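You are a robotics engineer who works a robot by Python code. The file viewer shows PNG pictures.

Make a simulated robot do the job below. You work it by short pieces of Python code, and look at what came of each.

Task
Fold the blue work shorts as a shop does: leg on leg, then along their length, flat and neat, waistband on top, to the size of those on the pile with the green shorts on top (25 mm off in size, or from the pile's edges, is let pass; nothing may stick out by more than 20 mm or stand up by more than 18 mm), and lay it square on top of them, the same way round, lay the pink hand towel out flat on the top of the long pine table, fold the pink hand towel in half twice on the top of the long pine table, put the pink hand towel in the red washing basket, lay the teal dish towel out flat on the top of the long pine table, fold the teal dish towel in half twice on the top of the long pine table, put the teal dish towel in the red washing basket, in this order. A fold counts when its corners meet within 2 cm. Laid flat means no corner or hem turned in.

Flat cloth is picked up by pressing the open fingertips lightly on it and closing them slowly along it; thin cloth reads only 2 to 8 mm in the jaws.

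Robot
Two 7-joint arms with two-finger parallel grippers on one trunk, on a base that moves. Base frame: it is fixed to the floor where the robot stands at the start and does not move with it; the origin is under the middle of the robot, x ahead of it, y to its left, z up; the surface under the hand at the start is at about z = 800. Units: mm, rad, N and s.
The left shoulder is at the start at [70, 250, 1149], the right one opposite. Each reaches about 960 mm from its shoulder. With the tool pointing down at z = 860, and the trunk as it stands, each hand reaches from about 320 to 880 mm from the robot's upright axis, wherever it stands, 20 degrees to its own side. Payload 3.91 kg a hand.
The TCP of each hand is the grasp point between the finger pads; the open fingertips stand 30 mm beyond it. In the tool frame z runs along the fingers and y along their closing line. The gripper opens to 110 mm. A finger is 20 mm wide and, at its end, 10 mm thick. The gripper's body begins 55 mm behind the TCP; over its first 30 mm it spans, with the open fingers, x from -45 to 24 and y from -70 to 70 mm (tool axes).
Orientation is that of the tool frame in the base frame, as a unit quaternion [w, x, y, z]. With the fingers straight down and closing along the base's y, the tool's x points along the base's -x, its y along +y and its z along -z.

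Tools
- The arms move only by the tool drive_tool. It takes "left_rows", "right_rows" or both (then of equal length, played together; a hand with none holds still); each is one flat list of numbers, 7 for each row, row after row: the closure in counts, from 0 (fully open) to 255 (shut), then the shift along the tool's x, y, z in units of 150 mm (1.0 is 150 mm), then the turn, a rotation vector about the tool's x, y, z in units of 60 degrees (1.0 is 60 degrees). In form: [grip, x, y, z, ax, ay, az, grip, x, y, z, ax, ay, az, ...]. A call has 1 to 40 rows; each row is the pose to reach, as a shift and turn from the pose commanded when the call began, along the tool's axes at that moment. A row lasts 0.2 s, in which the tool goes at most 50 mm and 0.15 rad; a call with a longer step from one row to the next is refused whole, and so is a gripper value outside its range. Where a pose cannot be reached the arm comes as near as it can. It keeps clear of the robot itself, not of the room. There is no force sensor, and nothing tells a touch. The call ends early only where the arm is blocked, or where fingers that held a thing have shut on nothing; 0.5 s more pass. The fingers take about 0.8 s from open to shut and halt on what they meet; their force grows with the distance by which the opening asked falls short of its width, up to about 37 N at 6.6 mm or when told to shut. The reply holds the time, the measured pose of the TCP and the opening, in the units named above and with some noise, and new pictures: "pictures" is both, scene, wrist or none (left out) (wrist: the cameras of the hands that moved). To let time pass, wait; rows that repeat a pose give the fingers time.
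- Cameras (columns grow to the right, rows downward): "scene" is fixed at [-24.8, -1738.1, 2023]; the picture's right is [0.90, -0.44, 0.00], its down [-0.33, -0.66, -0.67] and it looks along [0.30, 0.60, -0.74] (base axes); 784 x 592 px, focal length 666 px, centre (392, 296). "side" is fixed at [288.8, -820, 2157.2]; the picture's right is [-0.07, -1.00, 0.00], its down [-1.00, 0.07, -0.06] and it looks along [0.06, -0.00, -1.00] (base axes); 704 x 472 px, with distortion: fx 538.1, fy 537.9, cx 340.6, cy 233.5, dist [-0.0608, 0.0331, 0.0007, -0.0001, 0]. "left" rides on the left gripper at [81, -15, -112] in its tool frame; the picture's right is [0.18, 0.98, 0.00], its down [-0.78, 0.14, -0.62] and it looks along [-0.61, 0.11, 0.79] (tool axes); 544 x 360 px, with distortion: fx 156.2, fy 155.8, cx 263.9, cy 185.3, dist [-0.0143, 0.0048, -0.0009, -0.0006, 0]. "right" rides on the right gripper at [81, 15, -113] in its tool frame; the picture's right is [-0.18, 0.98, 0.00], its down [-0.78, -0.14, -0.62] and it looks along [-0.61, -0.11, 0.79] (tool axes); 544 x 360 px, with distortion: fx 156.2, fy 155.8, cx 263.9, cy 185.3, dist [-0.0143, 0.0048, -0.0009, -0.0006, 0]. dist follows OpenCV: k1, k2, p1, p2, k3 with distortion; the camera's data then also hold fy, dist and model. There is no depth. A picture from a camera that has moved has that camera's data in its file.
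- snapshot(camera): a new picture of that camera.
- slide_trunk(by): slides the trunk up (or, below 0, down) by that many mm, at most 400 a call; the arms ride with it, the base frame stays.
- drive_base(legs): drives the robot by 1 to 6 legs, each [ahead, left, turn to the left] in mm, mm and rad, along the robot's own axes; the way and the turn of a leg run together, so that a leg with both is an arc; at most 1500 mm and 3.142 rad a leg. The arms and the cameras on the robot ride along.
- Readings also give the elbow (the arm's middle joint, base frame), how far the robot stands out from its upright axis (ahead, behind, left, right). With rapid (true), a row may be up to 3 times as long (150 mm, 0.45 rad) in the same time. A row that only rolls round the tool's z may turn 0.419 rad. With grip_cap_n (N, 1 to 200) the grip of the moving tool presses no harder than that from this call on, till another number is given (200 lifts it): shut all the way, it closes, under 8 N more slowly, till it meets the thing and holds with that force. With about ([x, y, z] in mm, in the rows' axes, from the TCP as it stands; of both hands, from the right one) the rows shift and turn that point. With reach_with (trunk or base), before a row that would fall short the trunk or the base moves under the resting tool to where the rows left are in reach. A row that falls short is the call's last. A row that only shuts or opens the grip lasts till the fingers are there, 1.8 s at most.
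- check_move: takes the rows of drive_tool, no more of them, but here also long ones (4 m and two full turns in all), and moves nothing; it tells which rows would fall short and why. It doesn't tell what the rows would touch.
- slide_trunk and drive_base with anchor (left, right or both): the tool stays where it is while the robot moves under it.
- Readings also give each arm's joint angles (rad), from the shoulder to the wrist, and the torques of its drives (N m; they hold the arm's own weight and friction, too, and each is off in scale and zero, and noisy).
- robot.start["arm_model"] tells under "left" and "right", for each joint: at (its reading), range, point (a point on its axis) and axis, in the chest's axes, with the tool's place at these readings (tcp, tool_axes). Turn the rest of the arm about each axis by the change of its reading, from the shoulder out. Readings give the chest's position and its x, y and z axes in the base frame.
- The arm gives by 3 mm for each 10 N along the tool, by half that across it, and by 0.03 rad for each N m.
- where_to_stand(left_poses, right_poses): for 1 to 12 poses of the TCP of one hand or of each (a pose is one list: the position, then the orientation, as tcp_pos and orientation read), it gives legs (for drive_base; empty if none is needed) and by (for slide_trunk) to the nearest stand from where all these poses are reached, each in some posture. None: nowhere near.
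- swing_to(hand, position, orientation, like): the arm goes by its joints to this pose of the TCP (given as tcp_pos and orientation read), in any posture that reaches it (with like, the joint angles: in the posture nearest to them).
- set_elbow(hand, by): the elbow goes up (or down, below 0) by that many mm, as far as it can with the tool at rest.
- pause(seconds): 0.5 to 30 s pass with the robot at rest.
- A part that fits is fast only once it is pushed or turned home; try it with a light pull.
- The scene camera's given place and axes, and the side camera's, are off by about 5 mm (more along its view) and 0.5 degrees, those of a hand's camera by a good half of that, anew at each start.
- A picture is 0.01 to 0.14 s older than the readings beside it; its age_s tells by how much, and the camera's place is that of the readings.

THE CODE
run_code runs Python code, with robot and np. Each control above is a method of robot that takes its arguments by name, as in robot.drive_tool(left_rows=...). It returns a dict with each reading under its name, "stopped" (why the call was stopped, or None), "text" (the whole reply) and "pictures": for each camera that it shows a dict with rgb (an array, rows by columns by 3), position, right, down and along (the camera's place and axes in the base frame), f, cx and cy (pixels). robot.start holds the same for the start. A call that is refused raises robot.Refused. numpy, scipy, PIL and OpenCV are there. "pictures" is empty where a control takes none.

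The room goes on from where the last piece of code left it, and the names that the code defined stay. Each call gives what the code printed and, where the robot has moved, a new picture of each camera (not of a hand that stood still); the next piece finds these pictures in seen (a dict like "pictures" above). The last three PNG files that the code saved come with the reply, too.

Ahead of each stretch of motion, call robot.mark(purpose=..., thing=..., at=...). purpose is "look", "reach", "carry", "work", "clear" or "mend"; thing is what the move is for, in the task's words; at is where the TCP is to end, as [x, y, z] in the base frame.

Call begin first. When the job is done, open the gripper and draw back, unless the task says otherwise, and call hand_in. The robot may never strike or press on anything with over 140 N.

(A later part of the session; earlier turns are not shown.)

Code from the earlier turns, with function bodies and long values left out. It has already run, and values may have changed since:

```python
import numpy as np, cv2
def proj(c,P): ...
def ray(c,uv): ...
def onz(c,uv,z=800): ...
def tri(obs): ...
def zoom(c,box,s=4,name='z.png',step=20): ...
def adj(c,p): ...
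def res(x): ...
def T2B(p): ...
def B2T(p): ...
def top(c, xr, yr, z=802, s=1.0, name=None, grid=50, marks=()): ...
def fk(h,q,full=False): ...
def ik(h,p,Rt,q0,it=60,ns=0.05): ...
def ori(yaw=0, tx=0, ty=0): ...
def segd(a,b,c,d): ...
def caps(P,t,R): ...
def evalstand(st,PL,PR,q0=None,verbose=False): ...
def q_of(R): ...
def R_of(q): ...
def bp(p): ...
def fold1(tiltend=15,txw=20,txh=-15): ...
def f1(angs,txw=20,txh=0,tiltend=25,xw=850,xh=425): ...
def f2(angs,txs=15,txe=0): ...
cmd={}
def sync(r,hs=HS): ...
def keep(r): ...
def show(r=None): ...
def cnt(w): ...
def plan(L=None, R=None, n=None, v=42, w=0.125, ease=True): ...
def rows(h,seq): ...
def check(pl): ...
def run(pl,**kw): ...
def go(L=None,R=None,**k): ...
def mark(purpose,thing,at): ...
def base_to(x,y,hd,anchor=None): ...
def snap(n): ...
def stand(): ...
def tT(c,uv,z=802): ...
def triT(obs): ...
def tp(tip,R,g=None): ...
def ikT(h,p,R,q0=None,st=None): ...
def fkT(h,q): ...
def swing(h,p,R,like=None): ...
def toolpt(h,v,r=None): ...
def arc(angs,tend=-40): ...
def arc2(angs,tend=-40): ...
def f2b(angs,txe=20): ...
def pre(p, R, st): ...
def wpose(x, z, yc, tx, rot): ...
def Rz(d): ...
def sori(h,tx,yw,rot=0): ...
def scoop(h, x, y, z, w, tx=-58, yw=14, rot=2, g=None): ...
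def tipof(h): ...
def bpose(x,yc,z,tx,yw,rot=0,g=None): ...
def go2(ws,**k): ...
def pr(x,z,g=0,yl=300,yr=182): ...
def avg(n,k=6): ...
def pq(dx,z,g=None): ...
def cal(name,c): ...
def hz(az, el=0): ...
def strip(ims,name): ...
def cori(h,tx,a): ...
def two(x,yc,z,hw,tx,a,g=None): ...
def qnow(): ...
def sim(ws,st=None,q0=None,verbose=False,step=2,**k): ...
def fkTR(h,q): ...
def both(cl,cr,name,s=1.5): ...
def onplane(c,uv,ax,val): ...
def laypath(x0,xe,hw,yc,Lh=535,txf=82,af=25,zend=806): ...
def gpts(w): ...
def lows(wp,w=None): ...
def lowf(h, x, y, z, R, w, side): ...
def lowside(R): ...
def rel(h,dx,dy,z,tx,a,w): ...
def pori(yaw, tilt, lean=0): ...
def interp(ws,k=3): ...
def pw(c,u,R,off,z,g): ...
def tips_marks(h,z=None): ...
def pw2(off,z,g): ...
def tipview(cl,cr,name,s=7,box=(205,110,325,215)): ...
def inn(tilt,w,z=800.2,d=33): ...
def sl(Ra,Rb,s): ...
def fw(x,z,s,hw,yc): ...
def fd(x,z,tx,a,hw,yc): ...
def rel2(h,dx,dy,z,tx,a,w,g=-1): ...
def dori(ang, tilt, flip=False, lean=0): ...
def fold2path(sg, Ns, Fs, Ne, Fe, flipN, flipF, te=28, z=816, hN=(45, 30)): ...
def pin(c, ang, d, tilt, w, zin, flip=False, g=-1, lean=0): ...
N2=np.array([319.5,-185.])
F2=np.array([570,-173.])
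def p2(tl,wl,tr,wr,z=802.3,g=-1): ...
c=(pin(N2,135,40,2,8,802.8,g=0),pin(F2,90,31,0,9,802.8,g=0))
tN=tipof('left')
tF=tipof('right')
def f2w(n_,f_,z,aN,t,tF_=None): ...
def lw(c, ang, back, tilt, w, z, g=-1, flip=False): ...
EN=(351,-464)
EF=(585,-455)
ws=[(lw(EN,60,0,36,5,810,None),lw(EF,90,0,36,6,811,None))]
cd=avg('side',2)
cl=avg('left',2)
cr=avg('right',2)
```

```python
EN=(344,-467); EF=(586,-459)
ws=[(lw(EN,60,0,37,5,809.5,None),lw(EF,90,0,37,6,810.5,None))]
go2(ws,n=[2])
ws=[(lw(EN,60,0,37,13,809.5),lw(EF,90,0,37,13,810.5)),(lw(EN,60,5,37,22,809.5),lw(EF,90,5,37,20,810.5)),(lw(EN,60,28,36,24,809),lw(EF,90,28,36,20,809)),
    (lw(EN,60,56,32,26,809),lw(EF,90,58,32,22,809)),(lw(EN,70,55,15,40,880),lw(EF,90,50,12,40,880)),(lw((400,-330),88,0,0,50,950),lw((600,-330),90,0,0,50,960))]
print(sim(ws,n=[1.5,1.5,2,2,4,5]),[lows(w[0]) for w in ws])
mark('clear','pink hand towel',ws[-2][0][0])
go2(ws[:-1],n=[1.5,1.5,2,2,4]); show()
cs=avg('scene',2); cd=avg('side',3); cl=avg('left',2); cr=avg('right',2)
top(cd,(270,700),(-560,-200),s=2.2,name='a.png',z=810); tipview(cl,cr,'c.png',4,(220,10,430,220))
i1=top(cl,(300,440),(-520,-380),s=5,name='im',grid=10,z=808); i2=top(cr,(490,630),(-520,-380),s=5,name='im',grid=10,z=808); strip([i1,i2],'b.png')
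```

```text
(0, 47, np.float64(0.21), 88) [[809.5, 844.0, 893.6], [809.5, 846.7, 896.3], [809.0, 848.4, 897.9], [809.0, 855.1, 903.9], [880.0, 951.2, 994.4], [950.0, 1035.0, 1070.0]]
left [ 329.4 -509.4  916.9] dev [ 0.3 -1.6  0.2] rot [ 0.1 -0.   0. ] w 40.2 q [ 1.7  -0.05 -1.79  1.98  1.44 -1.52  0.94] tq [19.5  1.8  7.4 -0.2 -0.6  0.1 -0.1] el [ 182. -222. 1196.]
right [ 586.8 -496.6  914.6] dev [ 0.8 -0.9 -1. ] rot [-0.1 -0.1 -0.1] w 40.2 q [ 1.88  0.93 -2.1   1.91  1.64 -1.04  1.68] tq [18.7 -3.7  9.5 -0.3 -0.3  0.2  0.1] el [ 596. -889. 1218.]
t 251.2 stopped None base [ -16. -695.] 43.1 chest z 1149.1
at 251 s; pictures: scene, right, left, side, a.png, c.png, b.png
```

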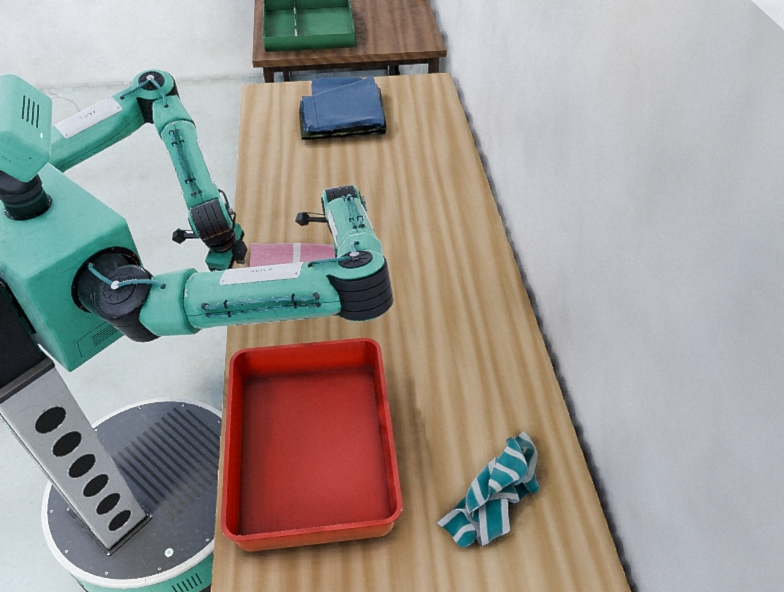

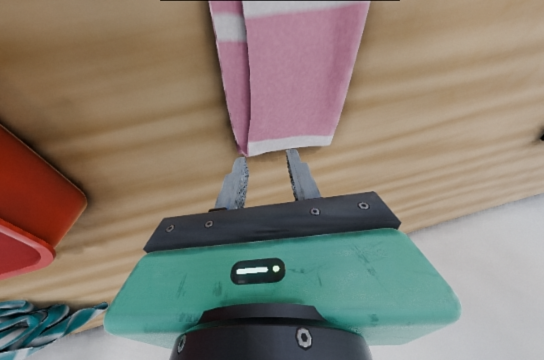

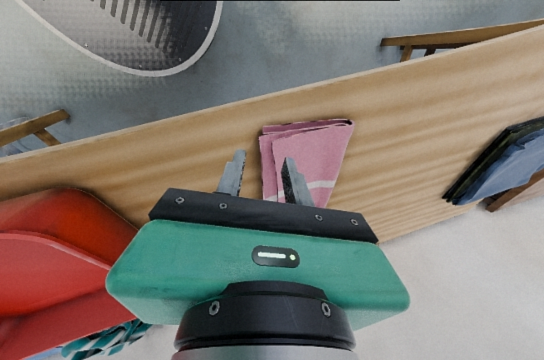

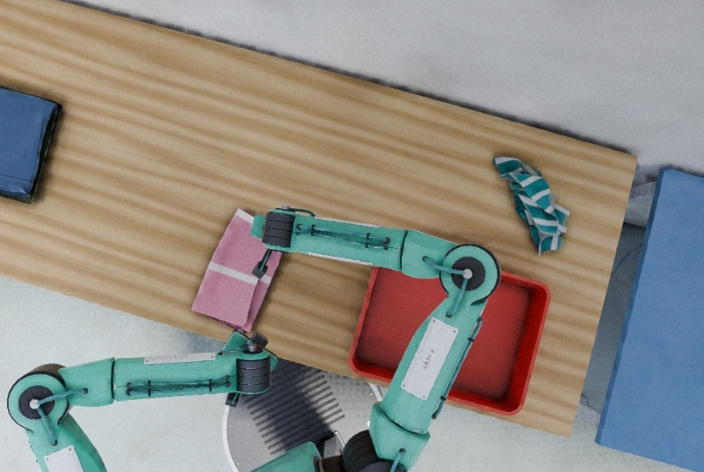

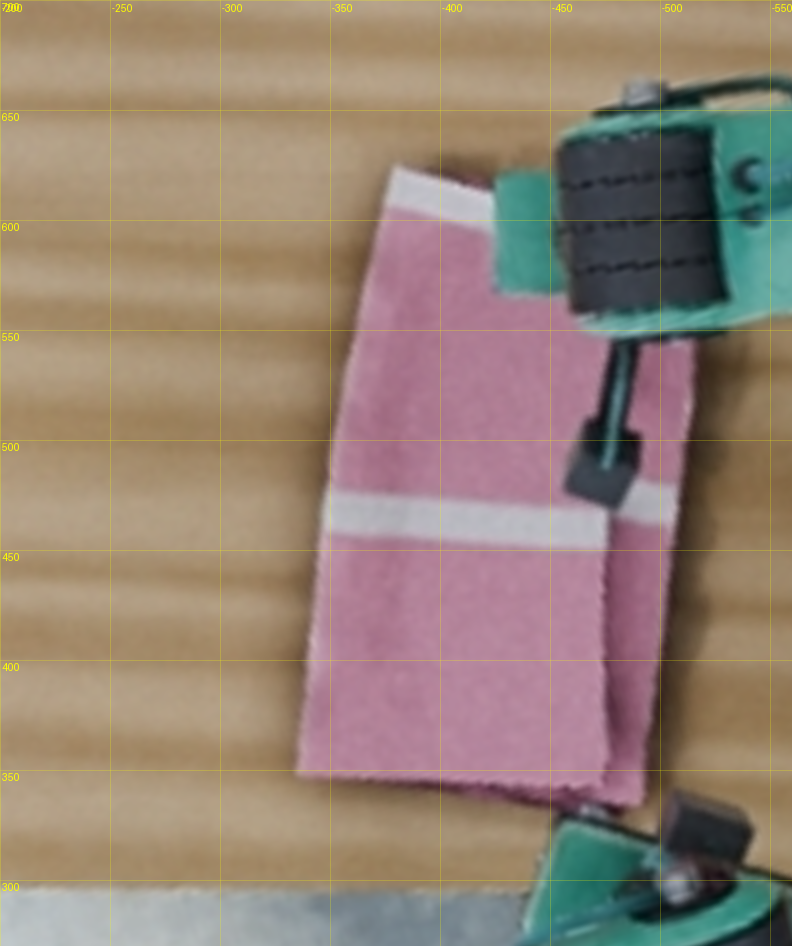

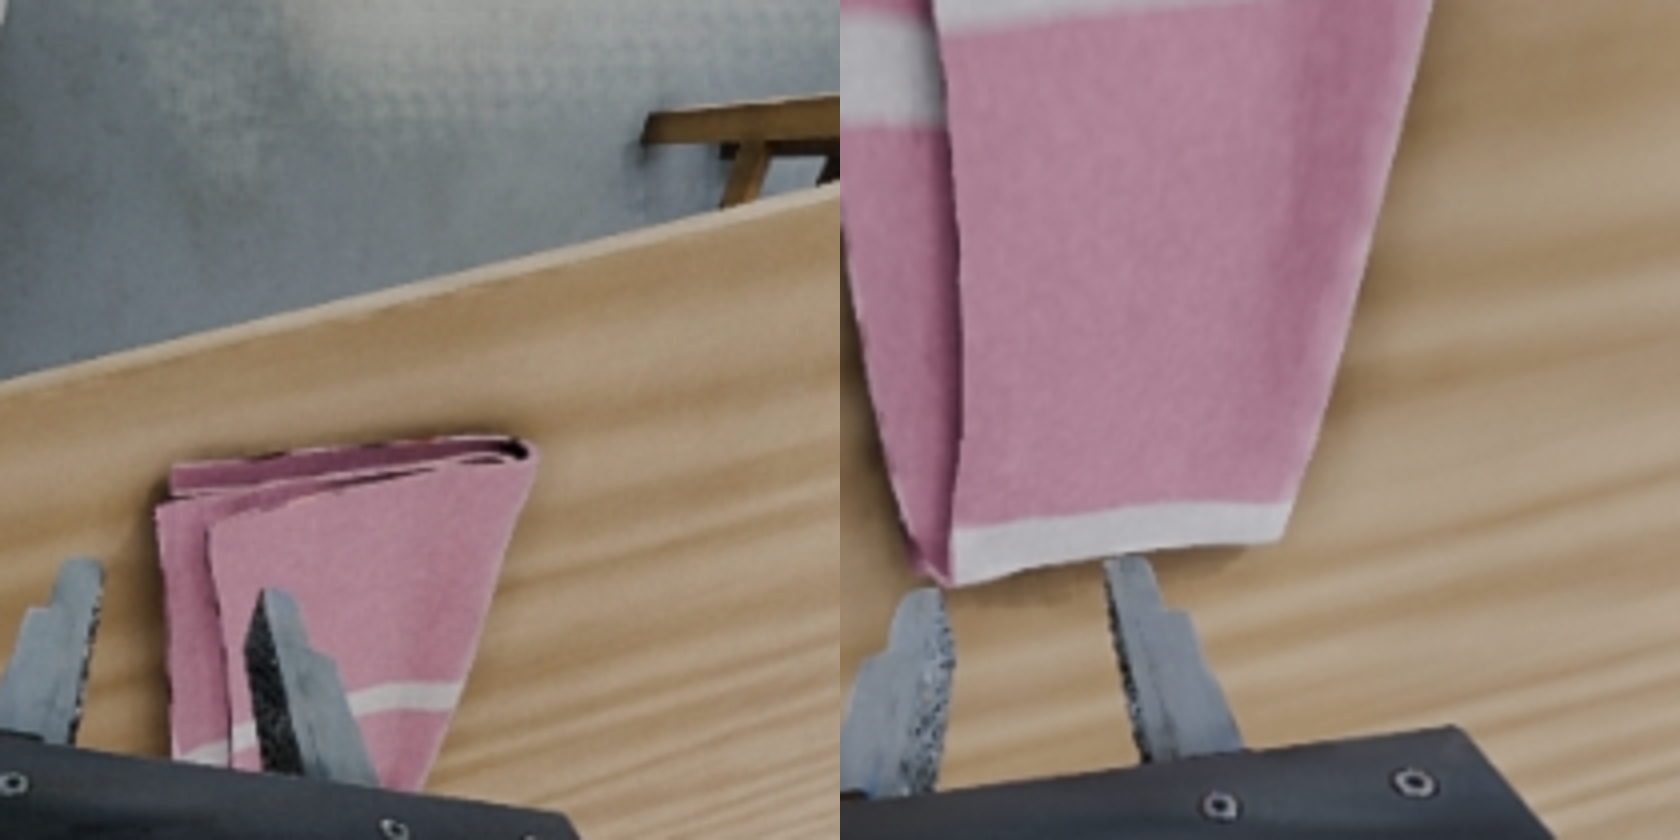

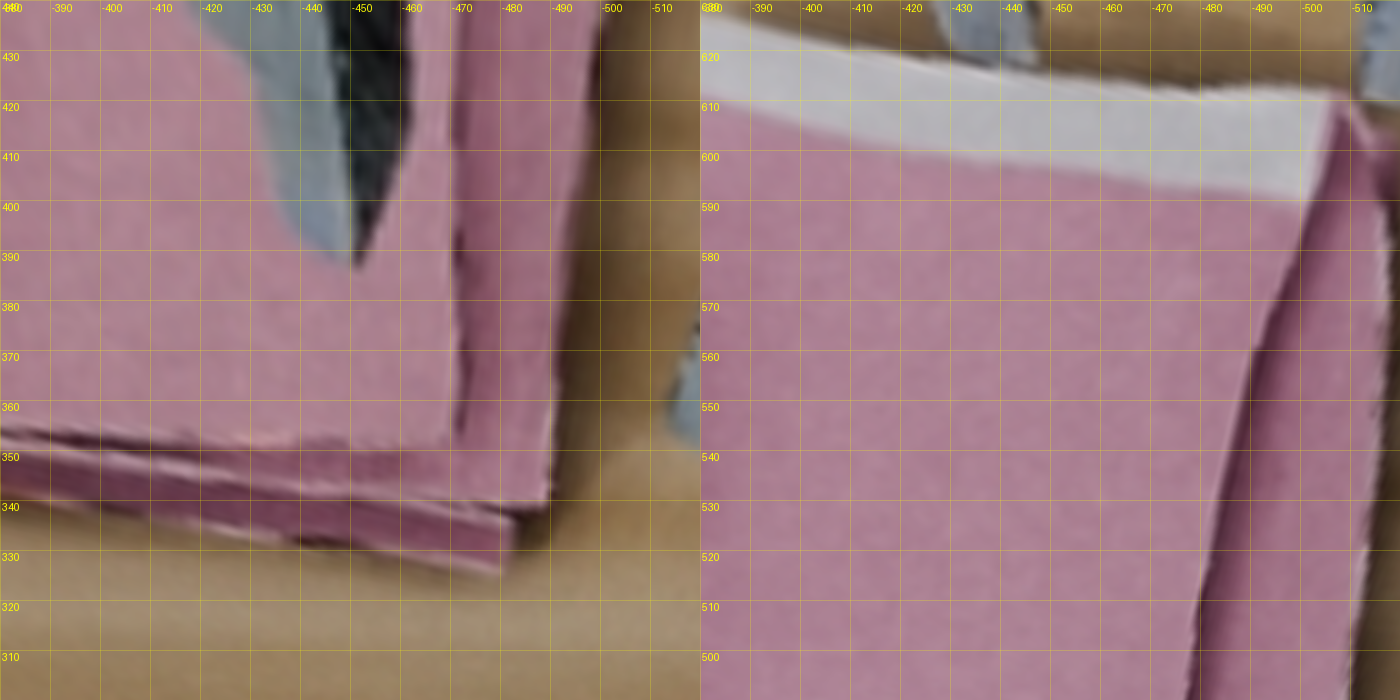

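```python
cd=avg('side',6); cl=avg('left',5); cr=avg('right',4)
zoom(cl,(245,108,305,160),18,'a.png',5); zoom(cd,(222,300,272,345),20,'b.png',5); zoom(cr,(215,110,285,170),16,'c.png',5)
```

```text
at 251 s; pictures: a.png, b.png, c.png
```

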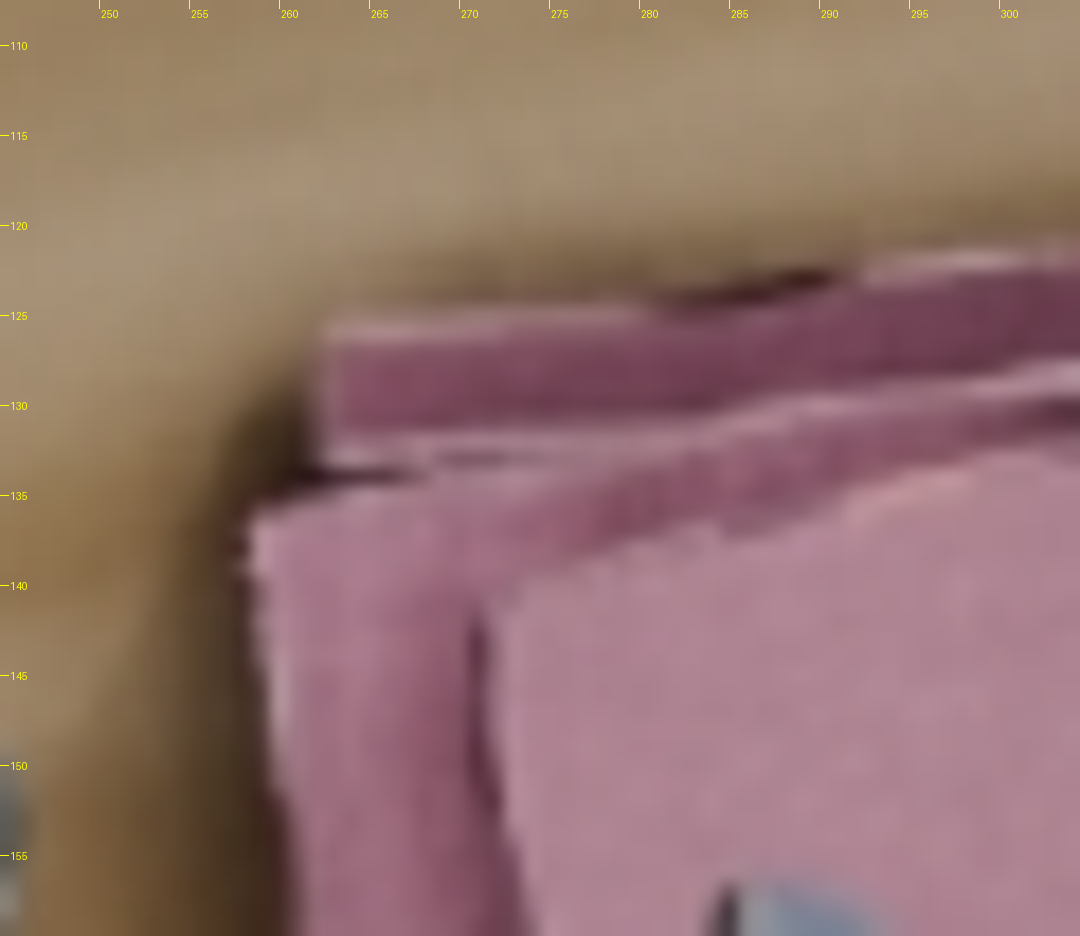

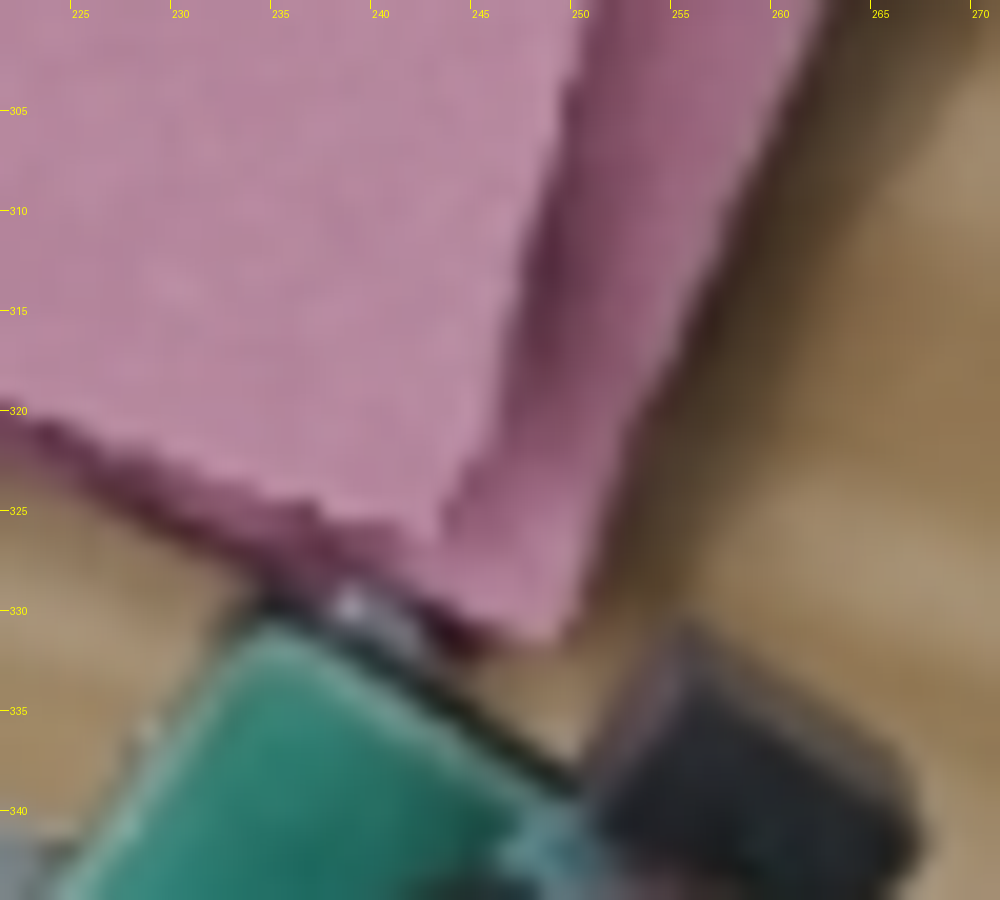

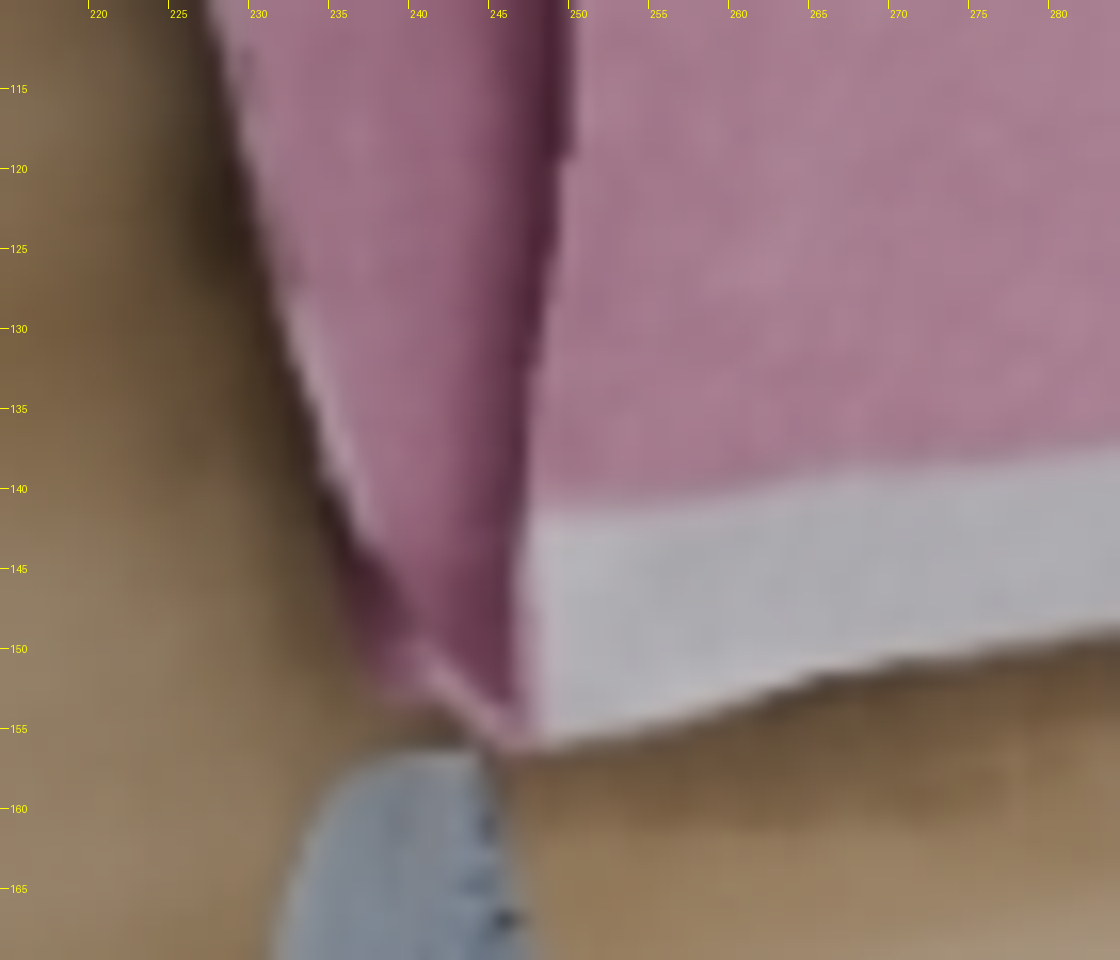

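```python
print(triT([(cl,(258.3,136.2)),(cd,(249.3,332))]),triT([(cl,(271.3,141)),(cd,(243,326.7))]))
Cn=[tT(cl,(262.4,125.6),801),tT(cl,(262.4,132.3),804.5),tT(cl,(258.3,136.2),809),tT(cl,(271.3,141),813)]
for c_ in Cn: print(c_.round(1))
print(np.round([[np.linalg.norm(a-b) for a in Cn] for b in Cn],1))
print(tT(cr,(246.5,156.5),818),tT(cr,(238,154),806))
```

```text
(array([ 334.5, -491.8,  816.6]), [array([-0.8,  0.2]), array([-0.4, -0.1])]) (array([ 343.8, -474.9,  822.7]), [array([-0.2,  0.1]), array([-0.1, -0. ])])
[ 327.9 -479.5  801. ]
[ 336.1 -481.8  804.5]
[ 338.2 -489.5  809. ]
[ 348.9 -472.4  813. ]
[[ 0.   9.2 16.5 25.3]
 [ 9.2  0.   9.2 18.1]
 [16.5  9.2  0.  20.7]
 [25.3 18.1 20.7  0. ]]
[ 606.63703511 -508.96724826  818.        ] [ 604.89055896 -520.37079401  806.        ]
at 251 s; pictures: none, as the robot has not moved
```

```python
C4=np.array([346,-473.5]); AN=-128
mark('mend','pink hand towel',pin(C4,AN,30,-1,34,810,True)[0])
pl=plan(L=[pin(C4,AN,30,-1,34,828,True)]); check(pl); run(pl); show()
cl=avg('left',3)
i1=top(cl,(310,400),(-510,-420),s=8,name='im',grid=10,z=815,marks=tips_marks('left')); i1.save('a.png'); zoom(cl,(215,100,325,200),8,'b.png',10)
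```

```text
check 5 rows: every row is in reach
left [ 353.2 -464.6  858.1] dev [-0.5 -0.9  0.4] rot [ 0.1 -0.1  0. ] w 33.9 q [ 1.57  0.1  -1.83  1.86  1.47 -1.33  0.36] tq [21.3  0.6  7.7  0.7 -0.5  0.4 -0.1] el [ 144. -173. 1143.]
right [ 586.2 -496.4  914.6] dev [ 0.2 -0.7 -1. ] rot [-0.1 -0.1 -0.1] w 40.2 q [ 1.89  0.93 -2.1   1.91  1.63 -1.04  1.68] tq [18.8 -3.2  9.6 -0.3 -0.2  0.2  0.1] el [ 596. -889. 1218.]
t 252.8 stopped None base [ -16. -695.] 43.0 chest z 1148.6
at 253 s; pictures: scene, left, side, a.png, b.png
```

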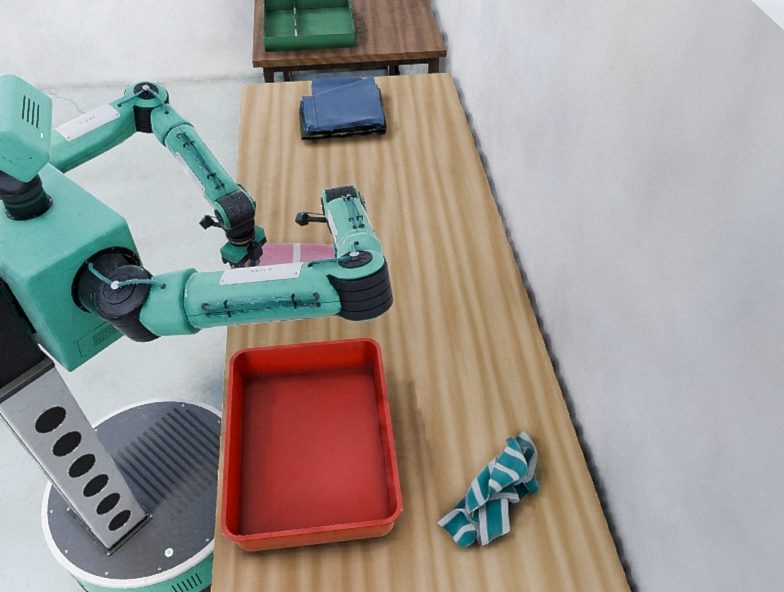

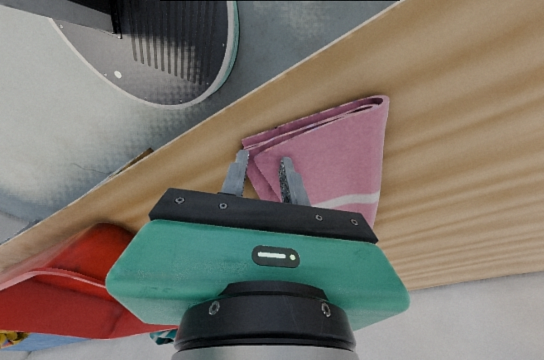

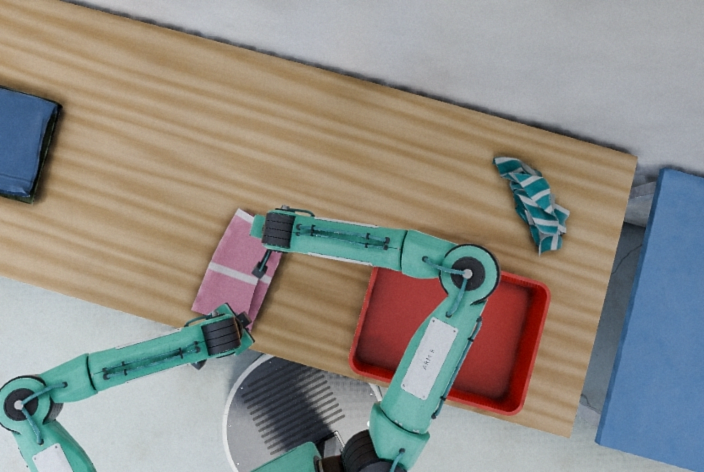

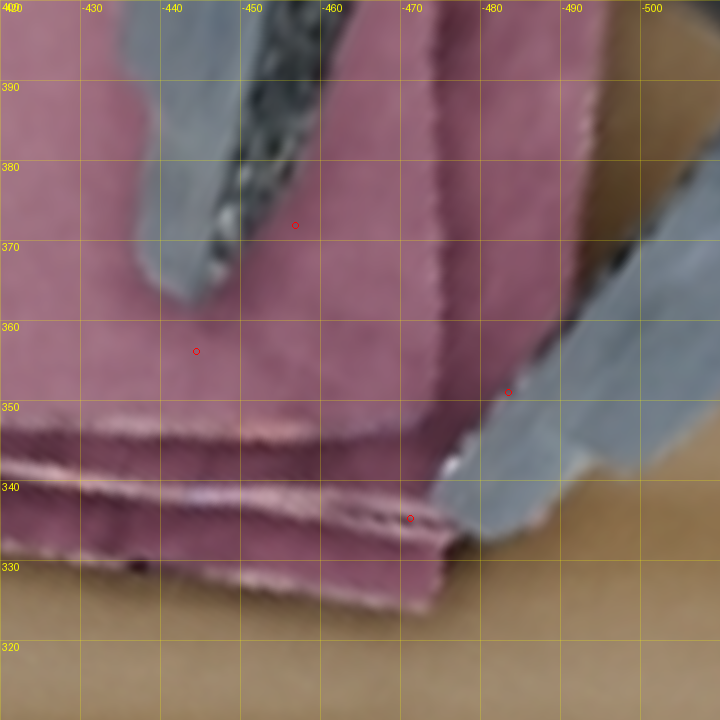

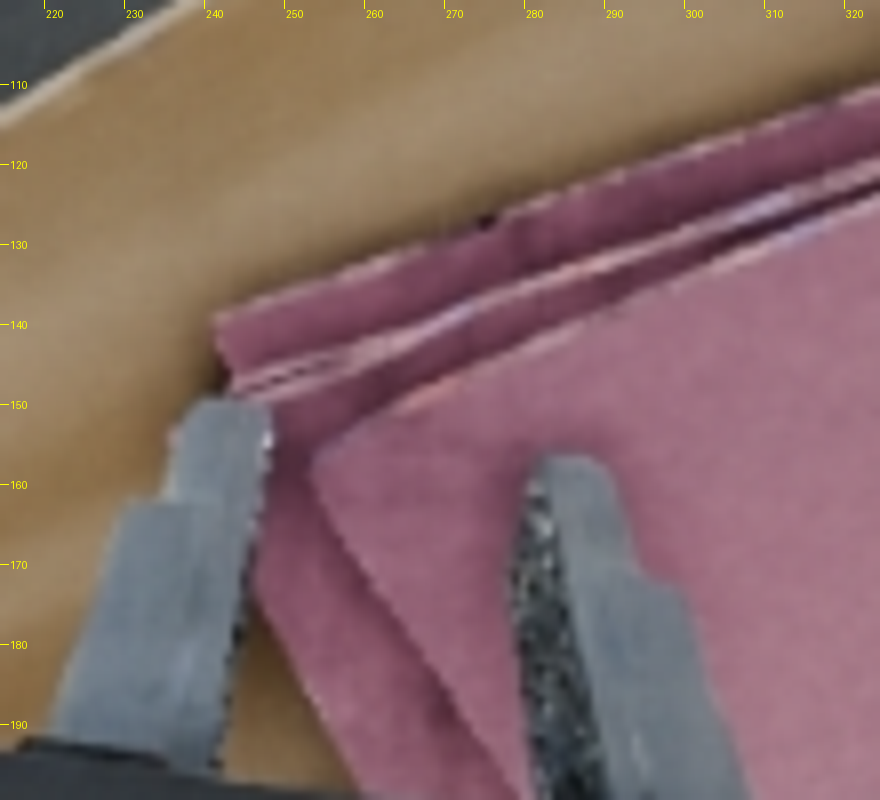

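```python
C4=np.array([347,-473.])
def pc(t,w,z=810.2,g=-1): return pin(C4,AN,30,t,w,z,True,g=g)
go(L=[pc(-0.5,34)],n=[3]); show()
go(L=[pc(-0.5,27),pc(5,22),pc(12,16)],n=[1.5,1.5,1.5],grip_cap_n=12); show()
cl=avg('left',3); zoom(cl,(215,100,325,200),8,'b.png',10)
```

```text
left [ 354.  -463.3  842.5] dev [-0.8 -0.4  2.4] rot [ 0.2 -0.3  0. ] w 33.9 q [ 1.54  0.1  -1.85  1.85  1.44 -1.31  0.36] tq [19.5  0.2  6.4  0.7 -0.7  0.6 -0.1] el [ 143. -174. 1132.]
right [ 585.8 -496.3  915.1] dev [-0.2 -0.6 -0.5] rot [-0.1 -0.1 -0.1] w 40.2 q [ 1.88  0.93 -2.1   1.91  1.63 -1.04  1.68] tq [18.5 -3.4  9.3 -0.  -0.2  0.3  0. ] el [ 596. -889. 1218.]
t 253.7 stopped None base [ -16. -695.] 43.0 chest z 1148.7
left [ 365.1 -451.   845.2] dev [ 0.7 -0.4  1.9] rot [ 0.1 -0.2 -0.1] w 18.5 q [ 1.49  0.14 -1.78  1.72  1.66 -1.32  0.14] tq [21.  -1.9  6.2  1.9 -0.2  0.4 -0.1] el [ 131. -164. 1113.]
right [ 586.2 -496.1  914.7] dev [ 0.2 -0.4 -0.9] rot [-0.1 -0.1 -0.1] w 40.2 q [ 1.88  0.93 -2.1   1.91  1.63 -1.04  1.68] tq [19.6 -2.7  9.5  0.4 -0.2  0.1  0.1] el [ 596. -890. 1219.]
t 255.2 stopped None base [ -15. -695.] 43.0 chest z 1150.4
at 255 s; pictures: scene, left, side, b.png
```

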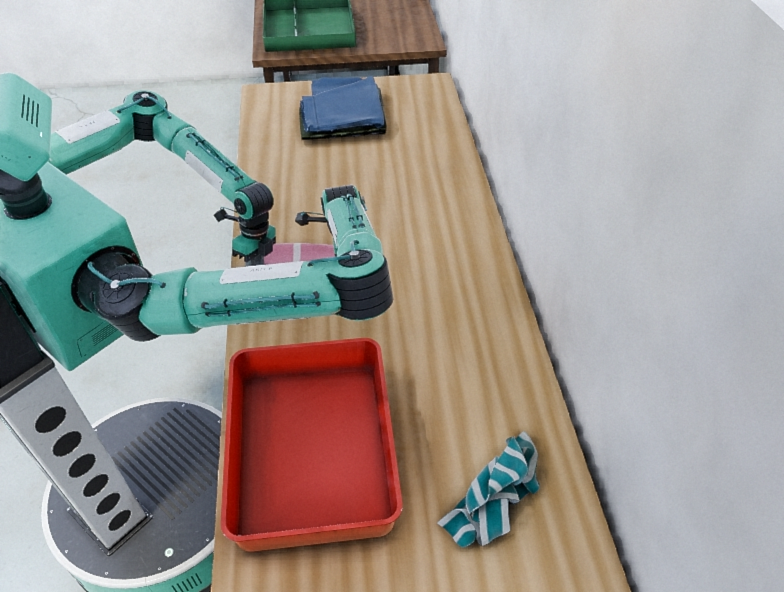

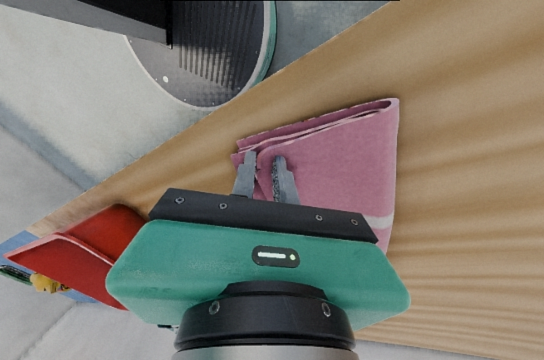

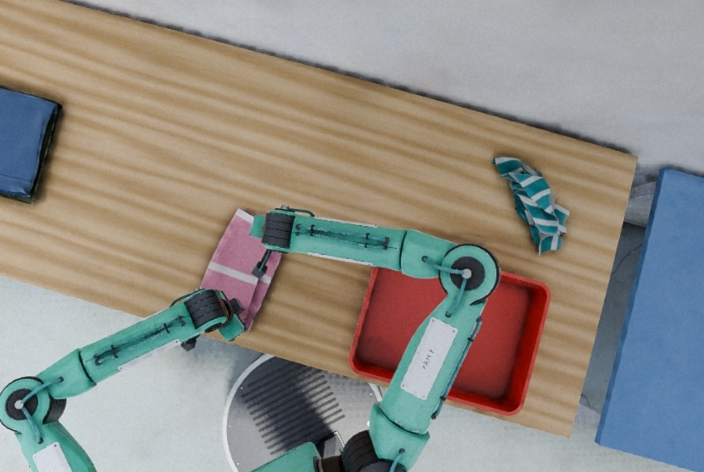

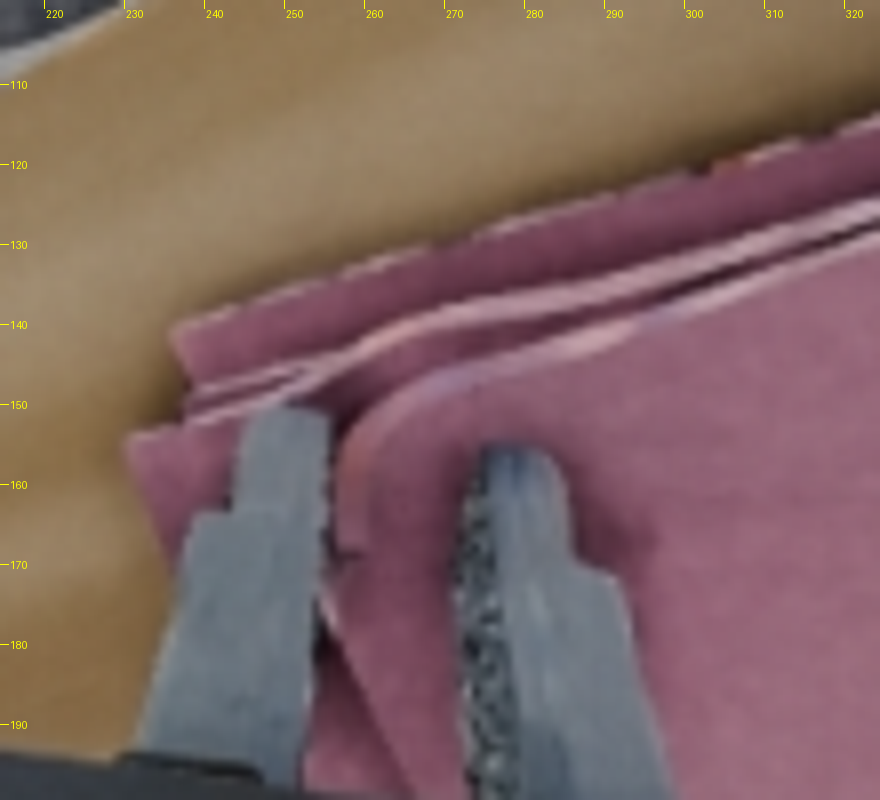

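```python
go(L=[pc(8,5,810.6,0)],n=[2],grip_cap_n=10); go(L=[pc(8,5,810.6,0)],n=[1])
C5=C4+np.array([-16,-12])
go(L=[pin(C4+[-3,-2],AN,30,0,5,819,True,g=None),pin(C5,AN,30,-22,5,819,True,g=None)],n=[1.5,3]); show()
cl=avg('left',3); zoom(cl,(205,80,365,200),7,'b.png',10)
cd=avg('side',3);top(cd,(270,700),(-560,-200),s=2.2,name='a.png',z=810)
```

```text
left [ 341.6 -473.   846.5] dev [ 0.5 -0.9  0.6] rot [-0.2 -0.   0. ] w 3.1 q [ 1.63 -0.02 -1.97  2.    1.14 -1.42  0.7 ] tq [18.7  1.   7.3  0.5 -0.6  0.2 -0.1] el [ 175. -209. 1167.]
right [ 586.2 -496.3  914.8] dev [ 0.2 -0.6 -0.8] rot [-0.1 -0.1 -0.1] w 40.2 q [ 1.88  0.93 -2.1   1.91  1.63 -1.04  1.68] tq [18.5 -3.3  9.5  0.1 -0.2  0.2  0.1] el [ 596. -889. 1218.]
t 258.5 stopped None base [ -16. -695.] 43.1 chest z 1149.7
at 258 s; pictures: scene, left, side, b.png, a.png
```

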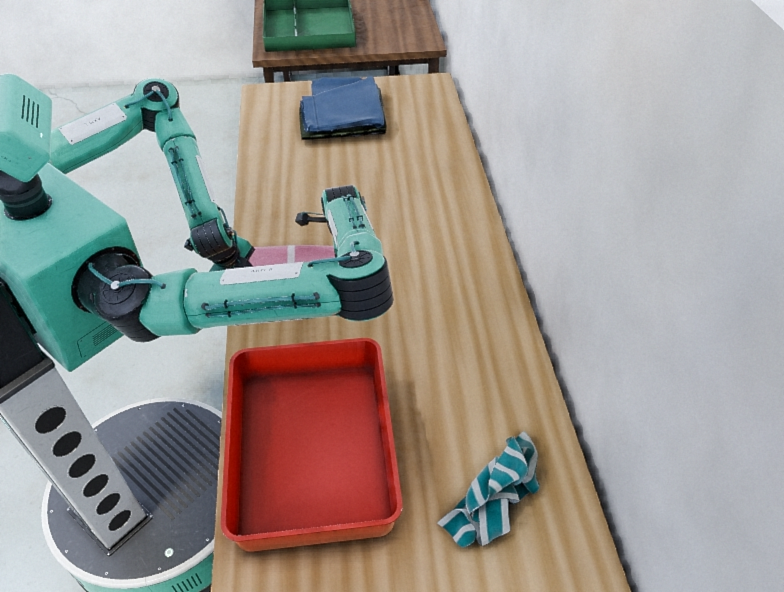

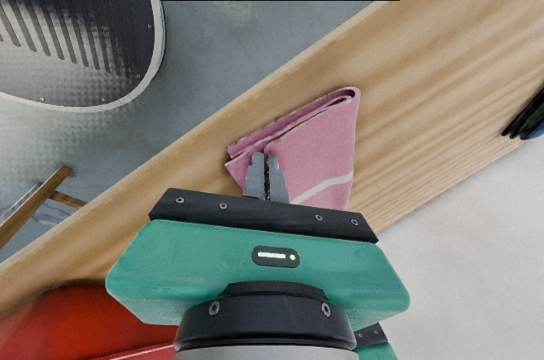

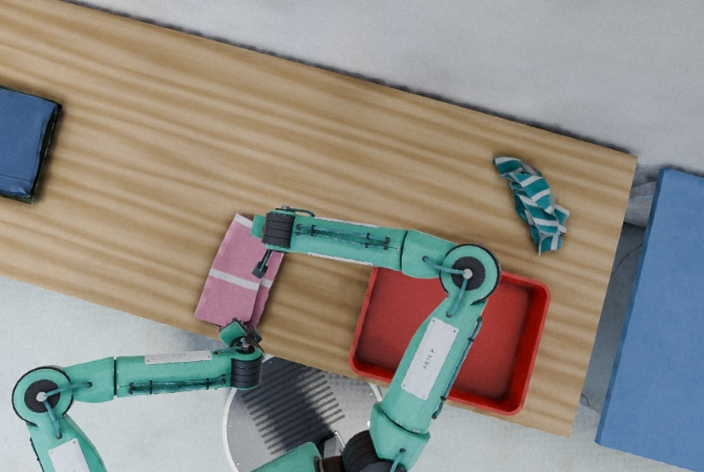

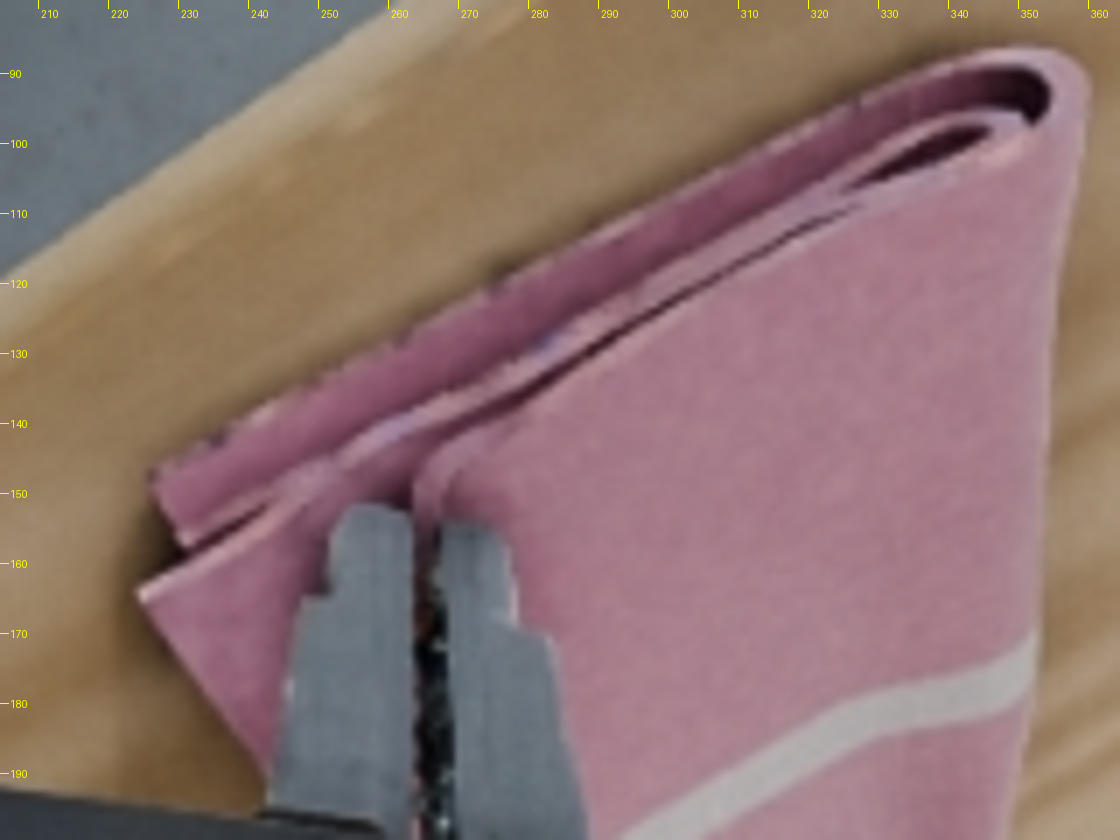

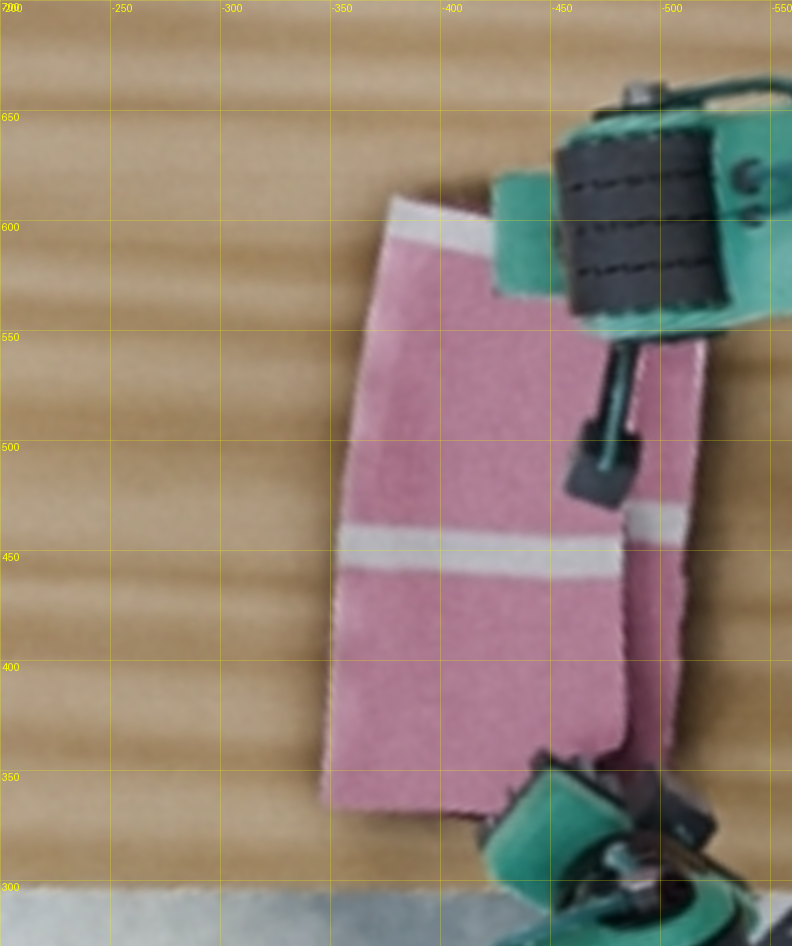

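```python
Cn=[tT(cl,(226,147.5),801),tT(cl,(231,157.3),805),tT(cl,(224,164.5),809)]
for c_ in Cn: print(c_.round(1))
print('top corner about',C5)
cr=avg('right',3)
top(cr,(380,640),(-560,-400),s=4,name='a.png',grid=10,z=808)
Rh=pori(0,-4,-20)
hp=lambda z,w=30: lowf(None,468,-504,z,Rh,w,1)
print(Rh[:,2].round(2),Rh[:,1].round(2),[B.round() for B in (hp(806)[0],)])
print(evalstand(stand(),[cmd['left']]*2,[hp(840),hp(806)],qnow(),verbose=True))
```

```text
[ 318.4 -485.6  801. ]
[ 328.3 -487.5  805. ]
[ 328.1 -497.1  809. ]
top corner about [ 331. -485.]
[-0.34 -0.07 -0.94] [ 0.    1.   -0.07] [array([ 478., -517.,  839.])]
 l e0 [ 1.55  0.01 -1.91  1.97  1.09 -1.49  0.63] el[ 162. -202. 1134.] r e0 [ 1.38  0.89 -1.6   1.9   1.76 -1.45  1.74] el[ 598. -868. 1102.] 60
 l e0 [ 1.54  0.01 -1.91  1.97  1.09 -1.49  0.63] el[ 162. -202. 1134.] r e0 [ 1.3   0.88 -1.58  1.87  1.7  -1.42  1.72] el[ 595. -866. 1080.] 45
(0, 45, np.float64(0.41), 167)
at 258 s; pictures: a.png
```

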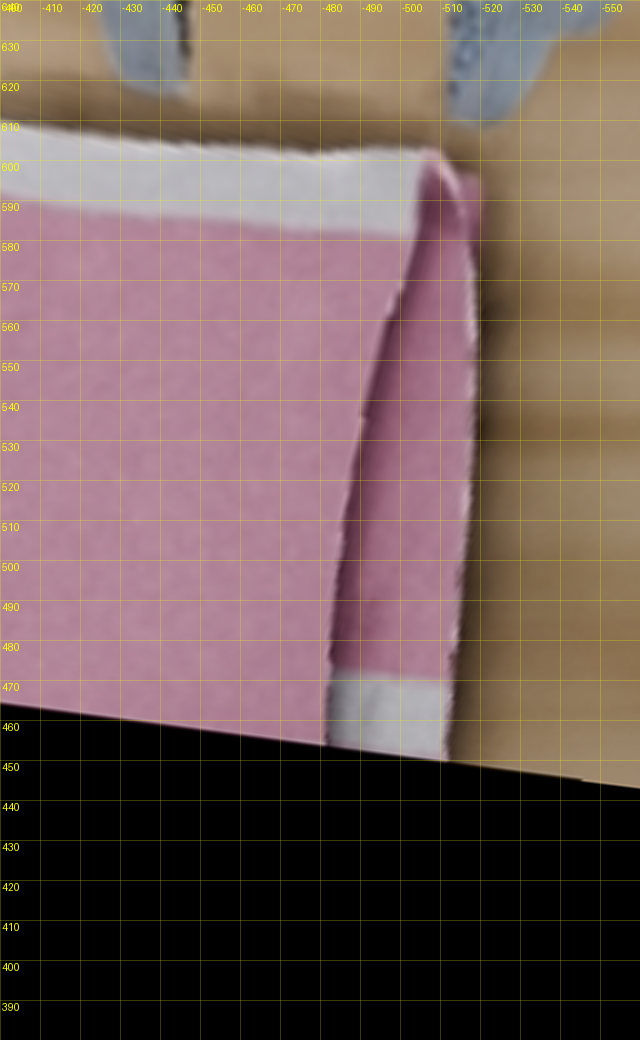

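```python
hp=lambda z,w=30: lowf(None,470,-502,z,Rh,w,1)
mark('mend','pink hand towel',hp(806)[0])
pl=plan(R=[hp(842),hp(806.5)]); check(pl); run(pl); show()
C6=np.array([320,-492.])
go(L=[pin(C5+[2,2],AN,30,-24,5,838,True,g=None),pin(C6+[1,1],AN,30,-30,5,828,True,g=None),pin(C6,AN,30,-33,5,821,True,g=None)],n=[2,2,1.5]); show()
cl=avg('left',3); zoom(cl,(205,80,365,200),7,'b.png',10)
cd=avg('side',3);top(cd,(270,700),(-560,-200),s=2.2,name='a.png',z=810); print(lows(cmd['left'],4))
```

```text
check 6 rows: every row is in reach
left [ 341.2 -472.6  847. ] dev [ 0.  -0.6  1.1] rot [-0.2 -0.   0. ] w 3.1 q [ 1.63 -0.02 -1.97  2.    1.14 -1.42  0.7 ] tq [19.   1.   6.4  1.  -0.7  0.2 -0.1] el [ 175. -209. 1167.]
right [ 480.5 -515.5  840.7] dev [ 0.2 -0.5  0.9] rot [ 0.3  0.2 -0.1] w 30.1 q [ 1.72  0.8  -2.12  1.89  1.92 -1.13  1.66] tq [18.7 -0.6  7.5  1.1 -0.1  0.2  0.1] el [ 605. -833. 1182.]
t 260.2 stopped None base [ -16. -695.] 43.0 chest z 1149.4
left [ 327.4 -483.6  845.6] dev [ 0.3 -0.7  0.8] rot [ 0.2 -0.1  0.1] w 3.1 q [ 1.66 -0.12 -2.04  2.06  1.01 -1.54  0.89] tq [19.   1.2  6.4  1.6 -0.7 -0.1 -0.1] el [ 200. -243. 1175.]
right [ 480.7 -515.5  840.5] dev [ 0.5 -0.5  0.7] rot [ 0.3  0.2 -0.1] w 30.1 q [ 1.72  0.8  -2.12  1.89  1.92 -1.13  1.66] tq [19.1 -1.2  8.   0.4 -0.2  0.   0.1] el [ 605. -833. 1182.]
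t 261.6 stopped None base [ -16. -695.] 43.1 chest z 1149.9
[813.1, 851.7, 900.7]
at 262 s; pictures: scene, right, left, side, b.png, a.png
```

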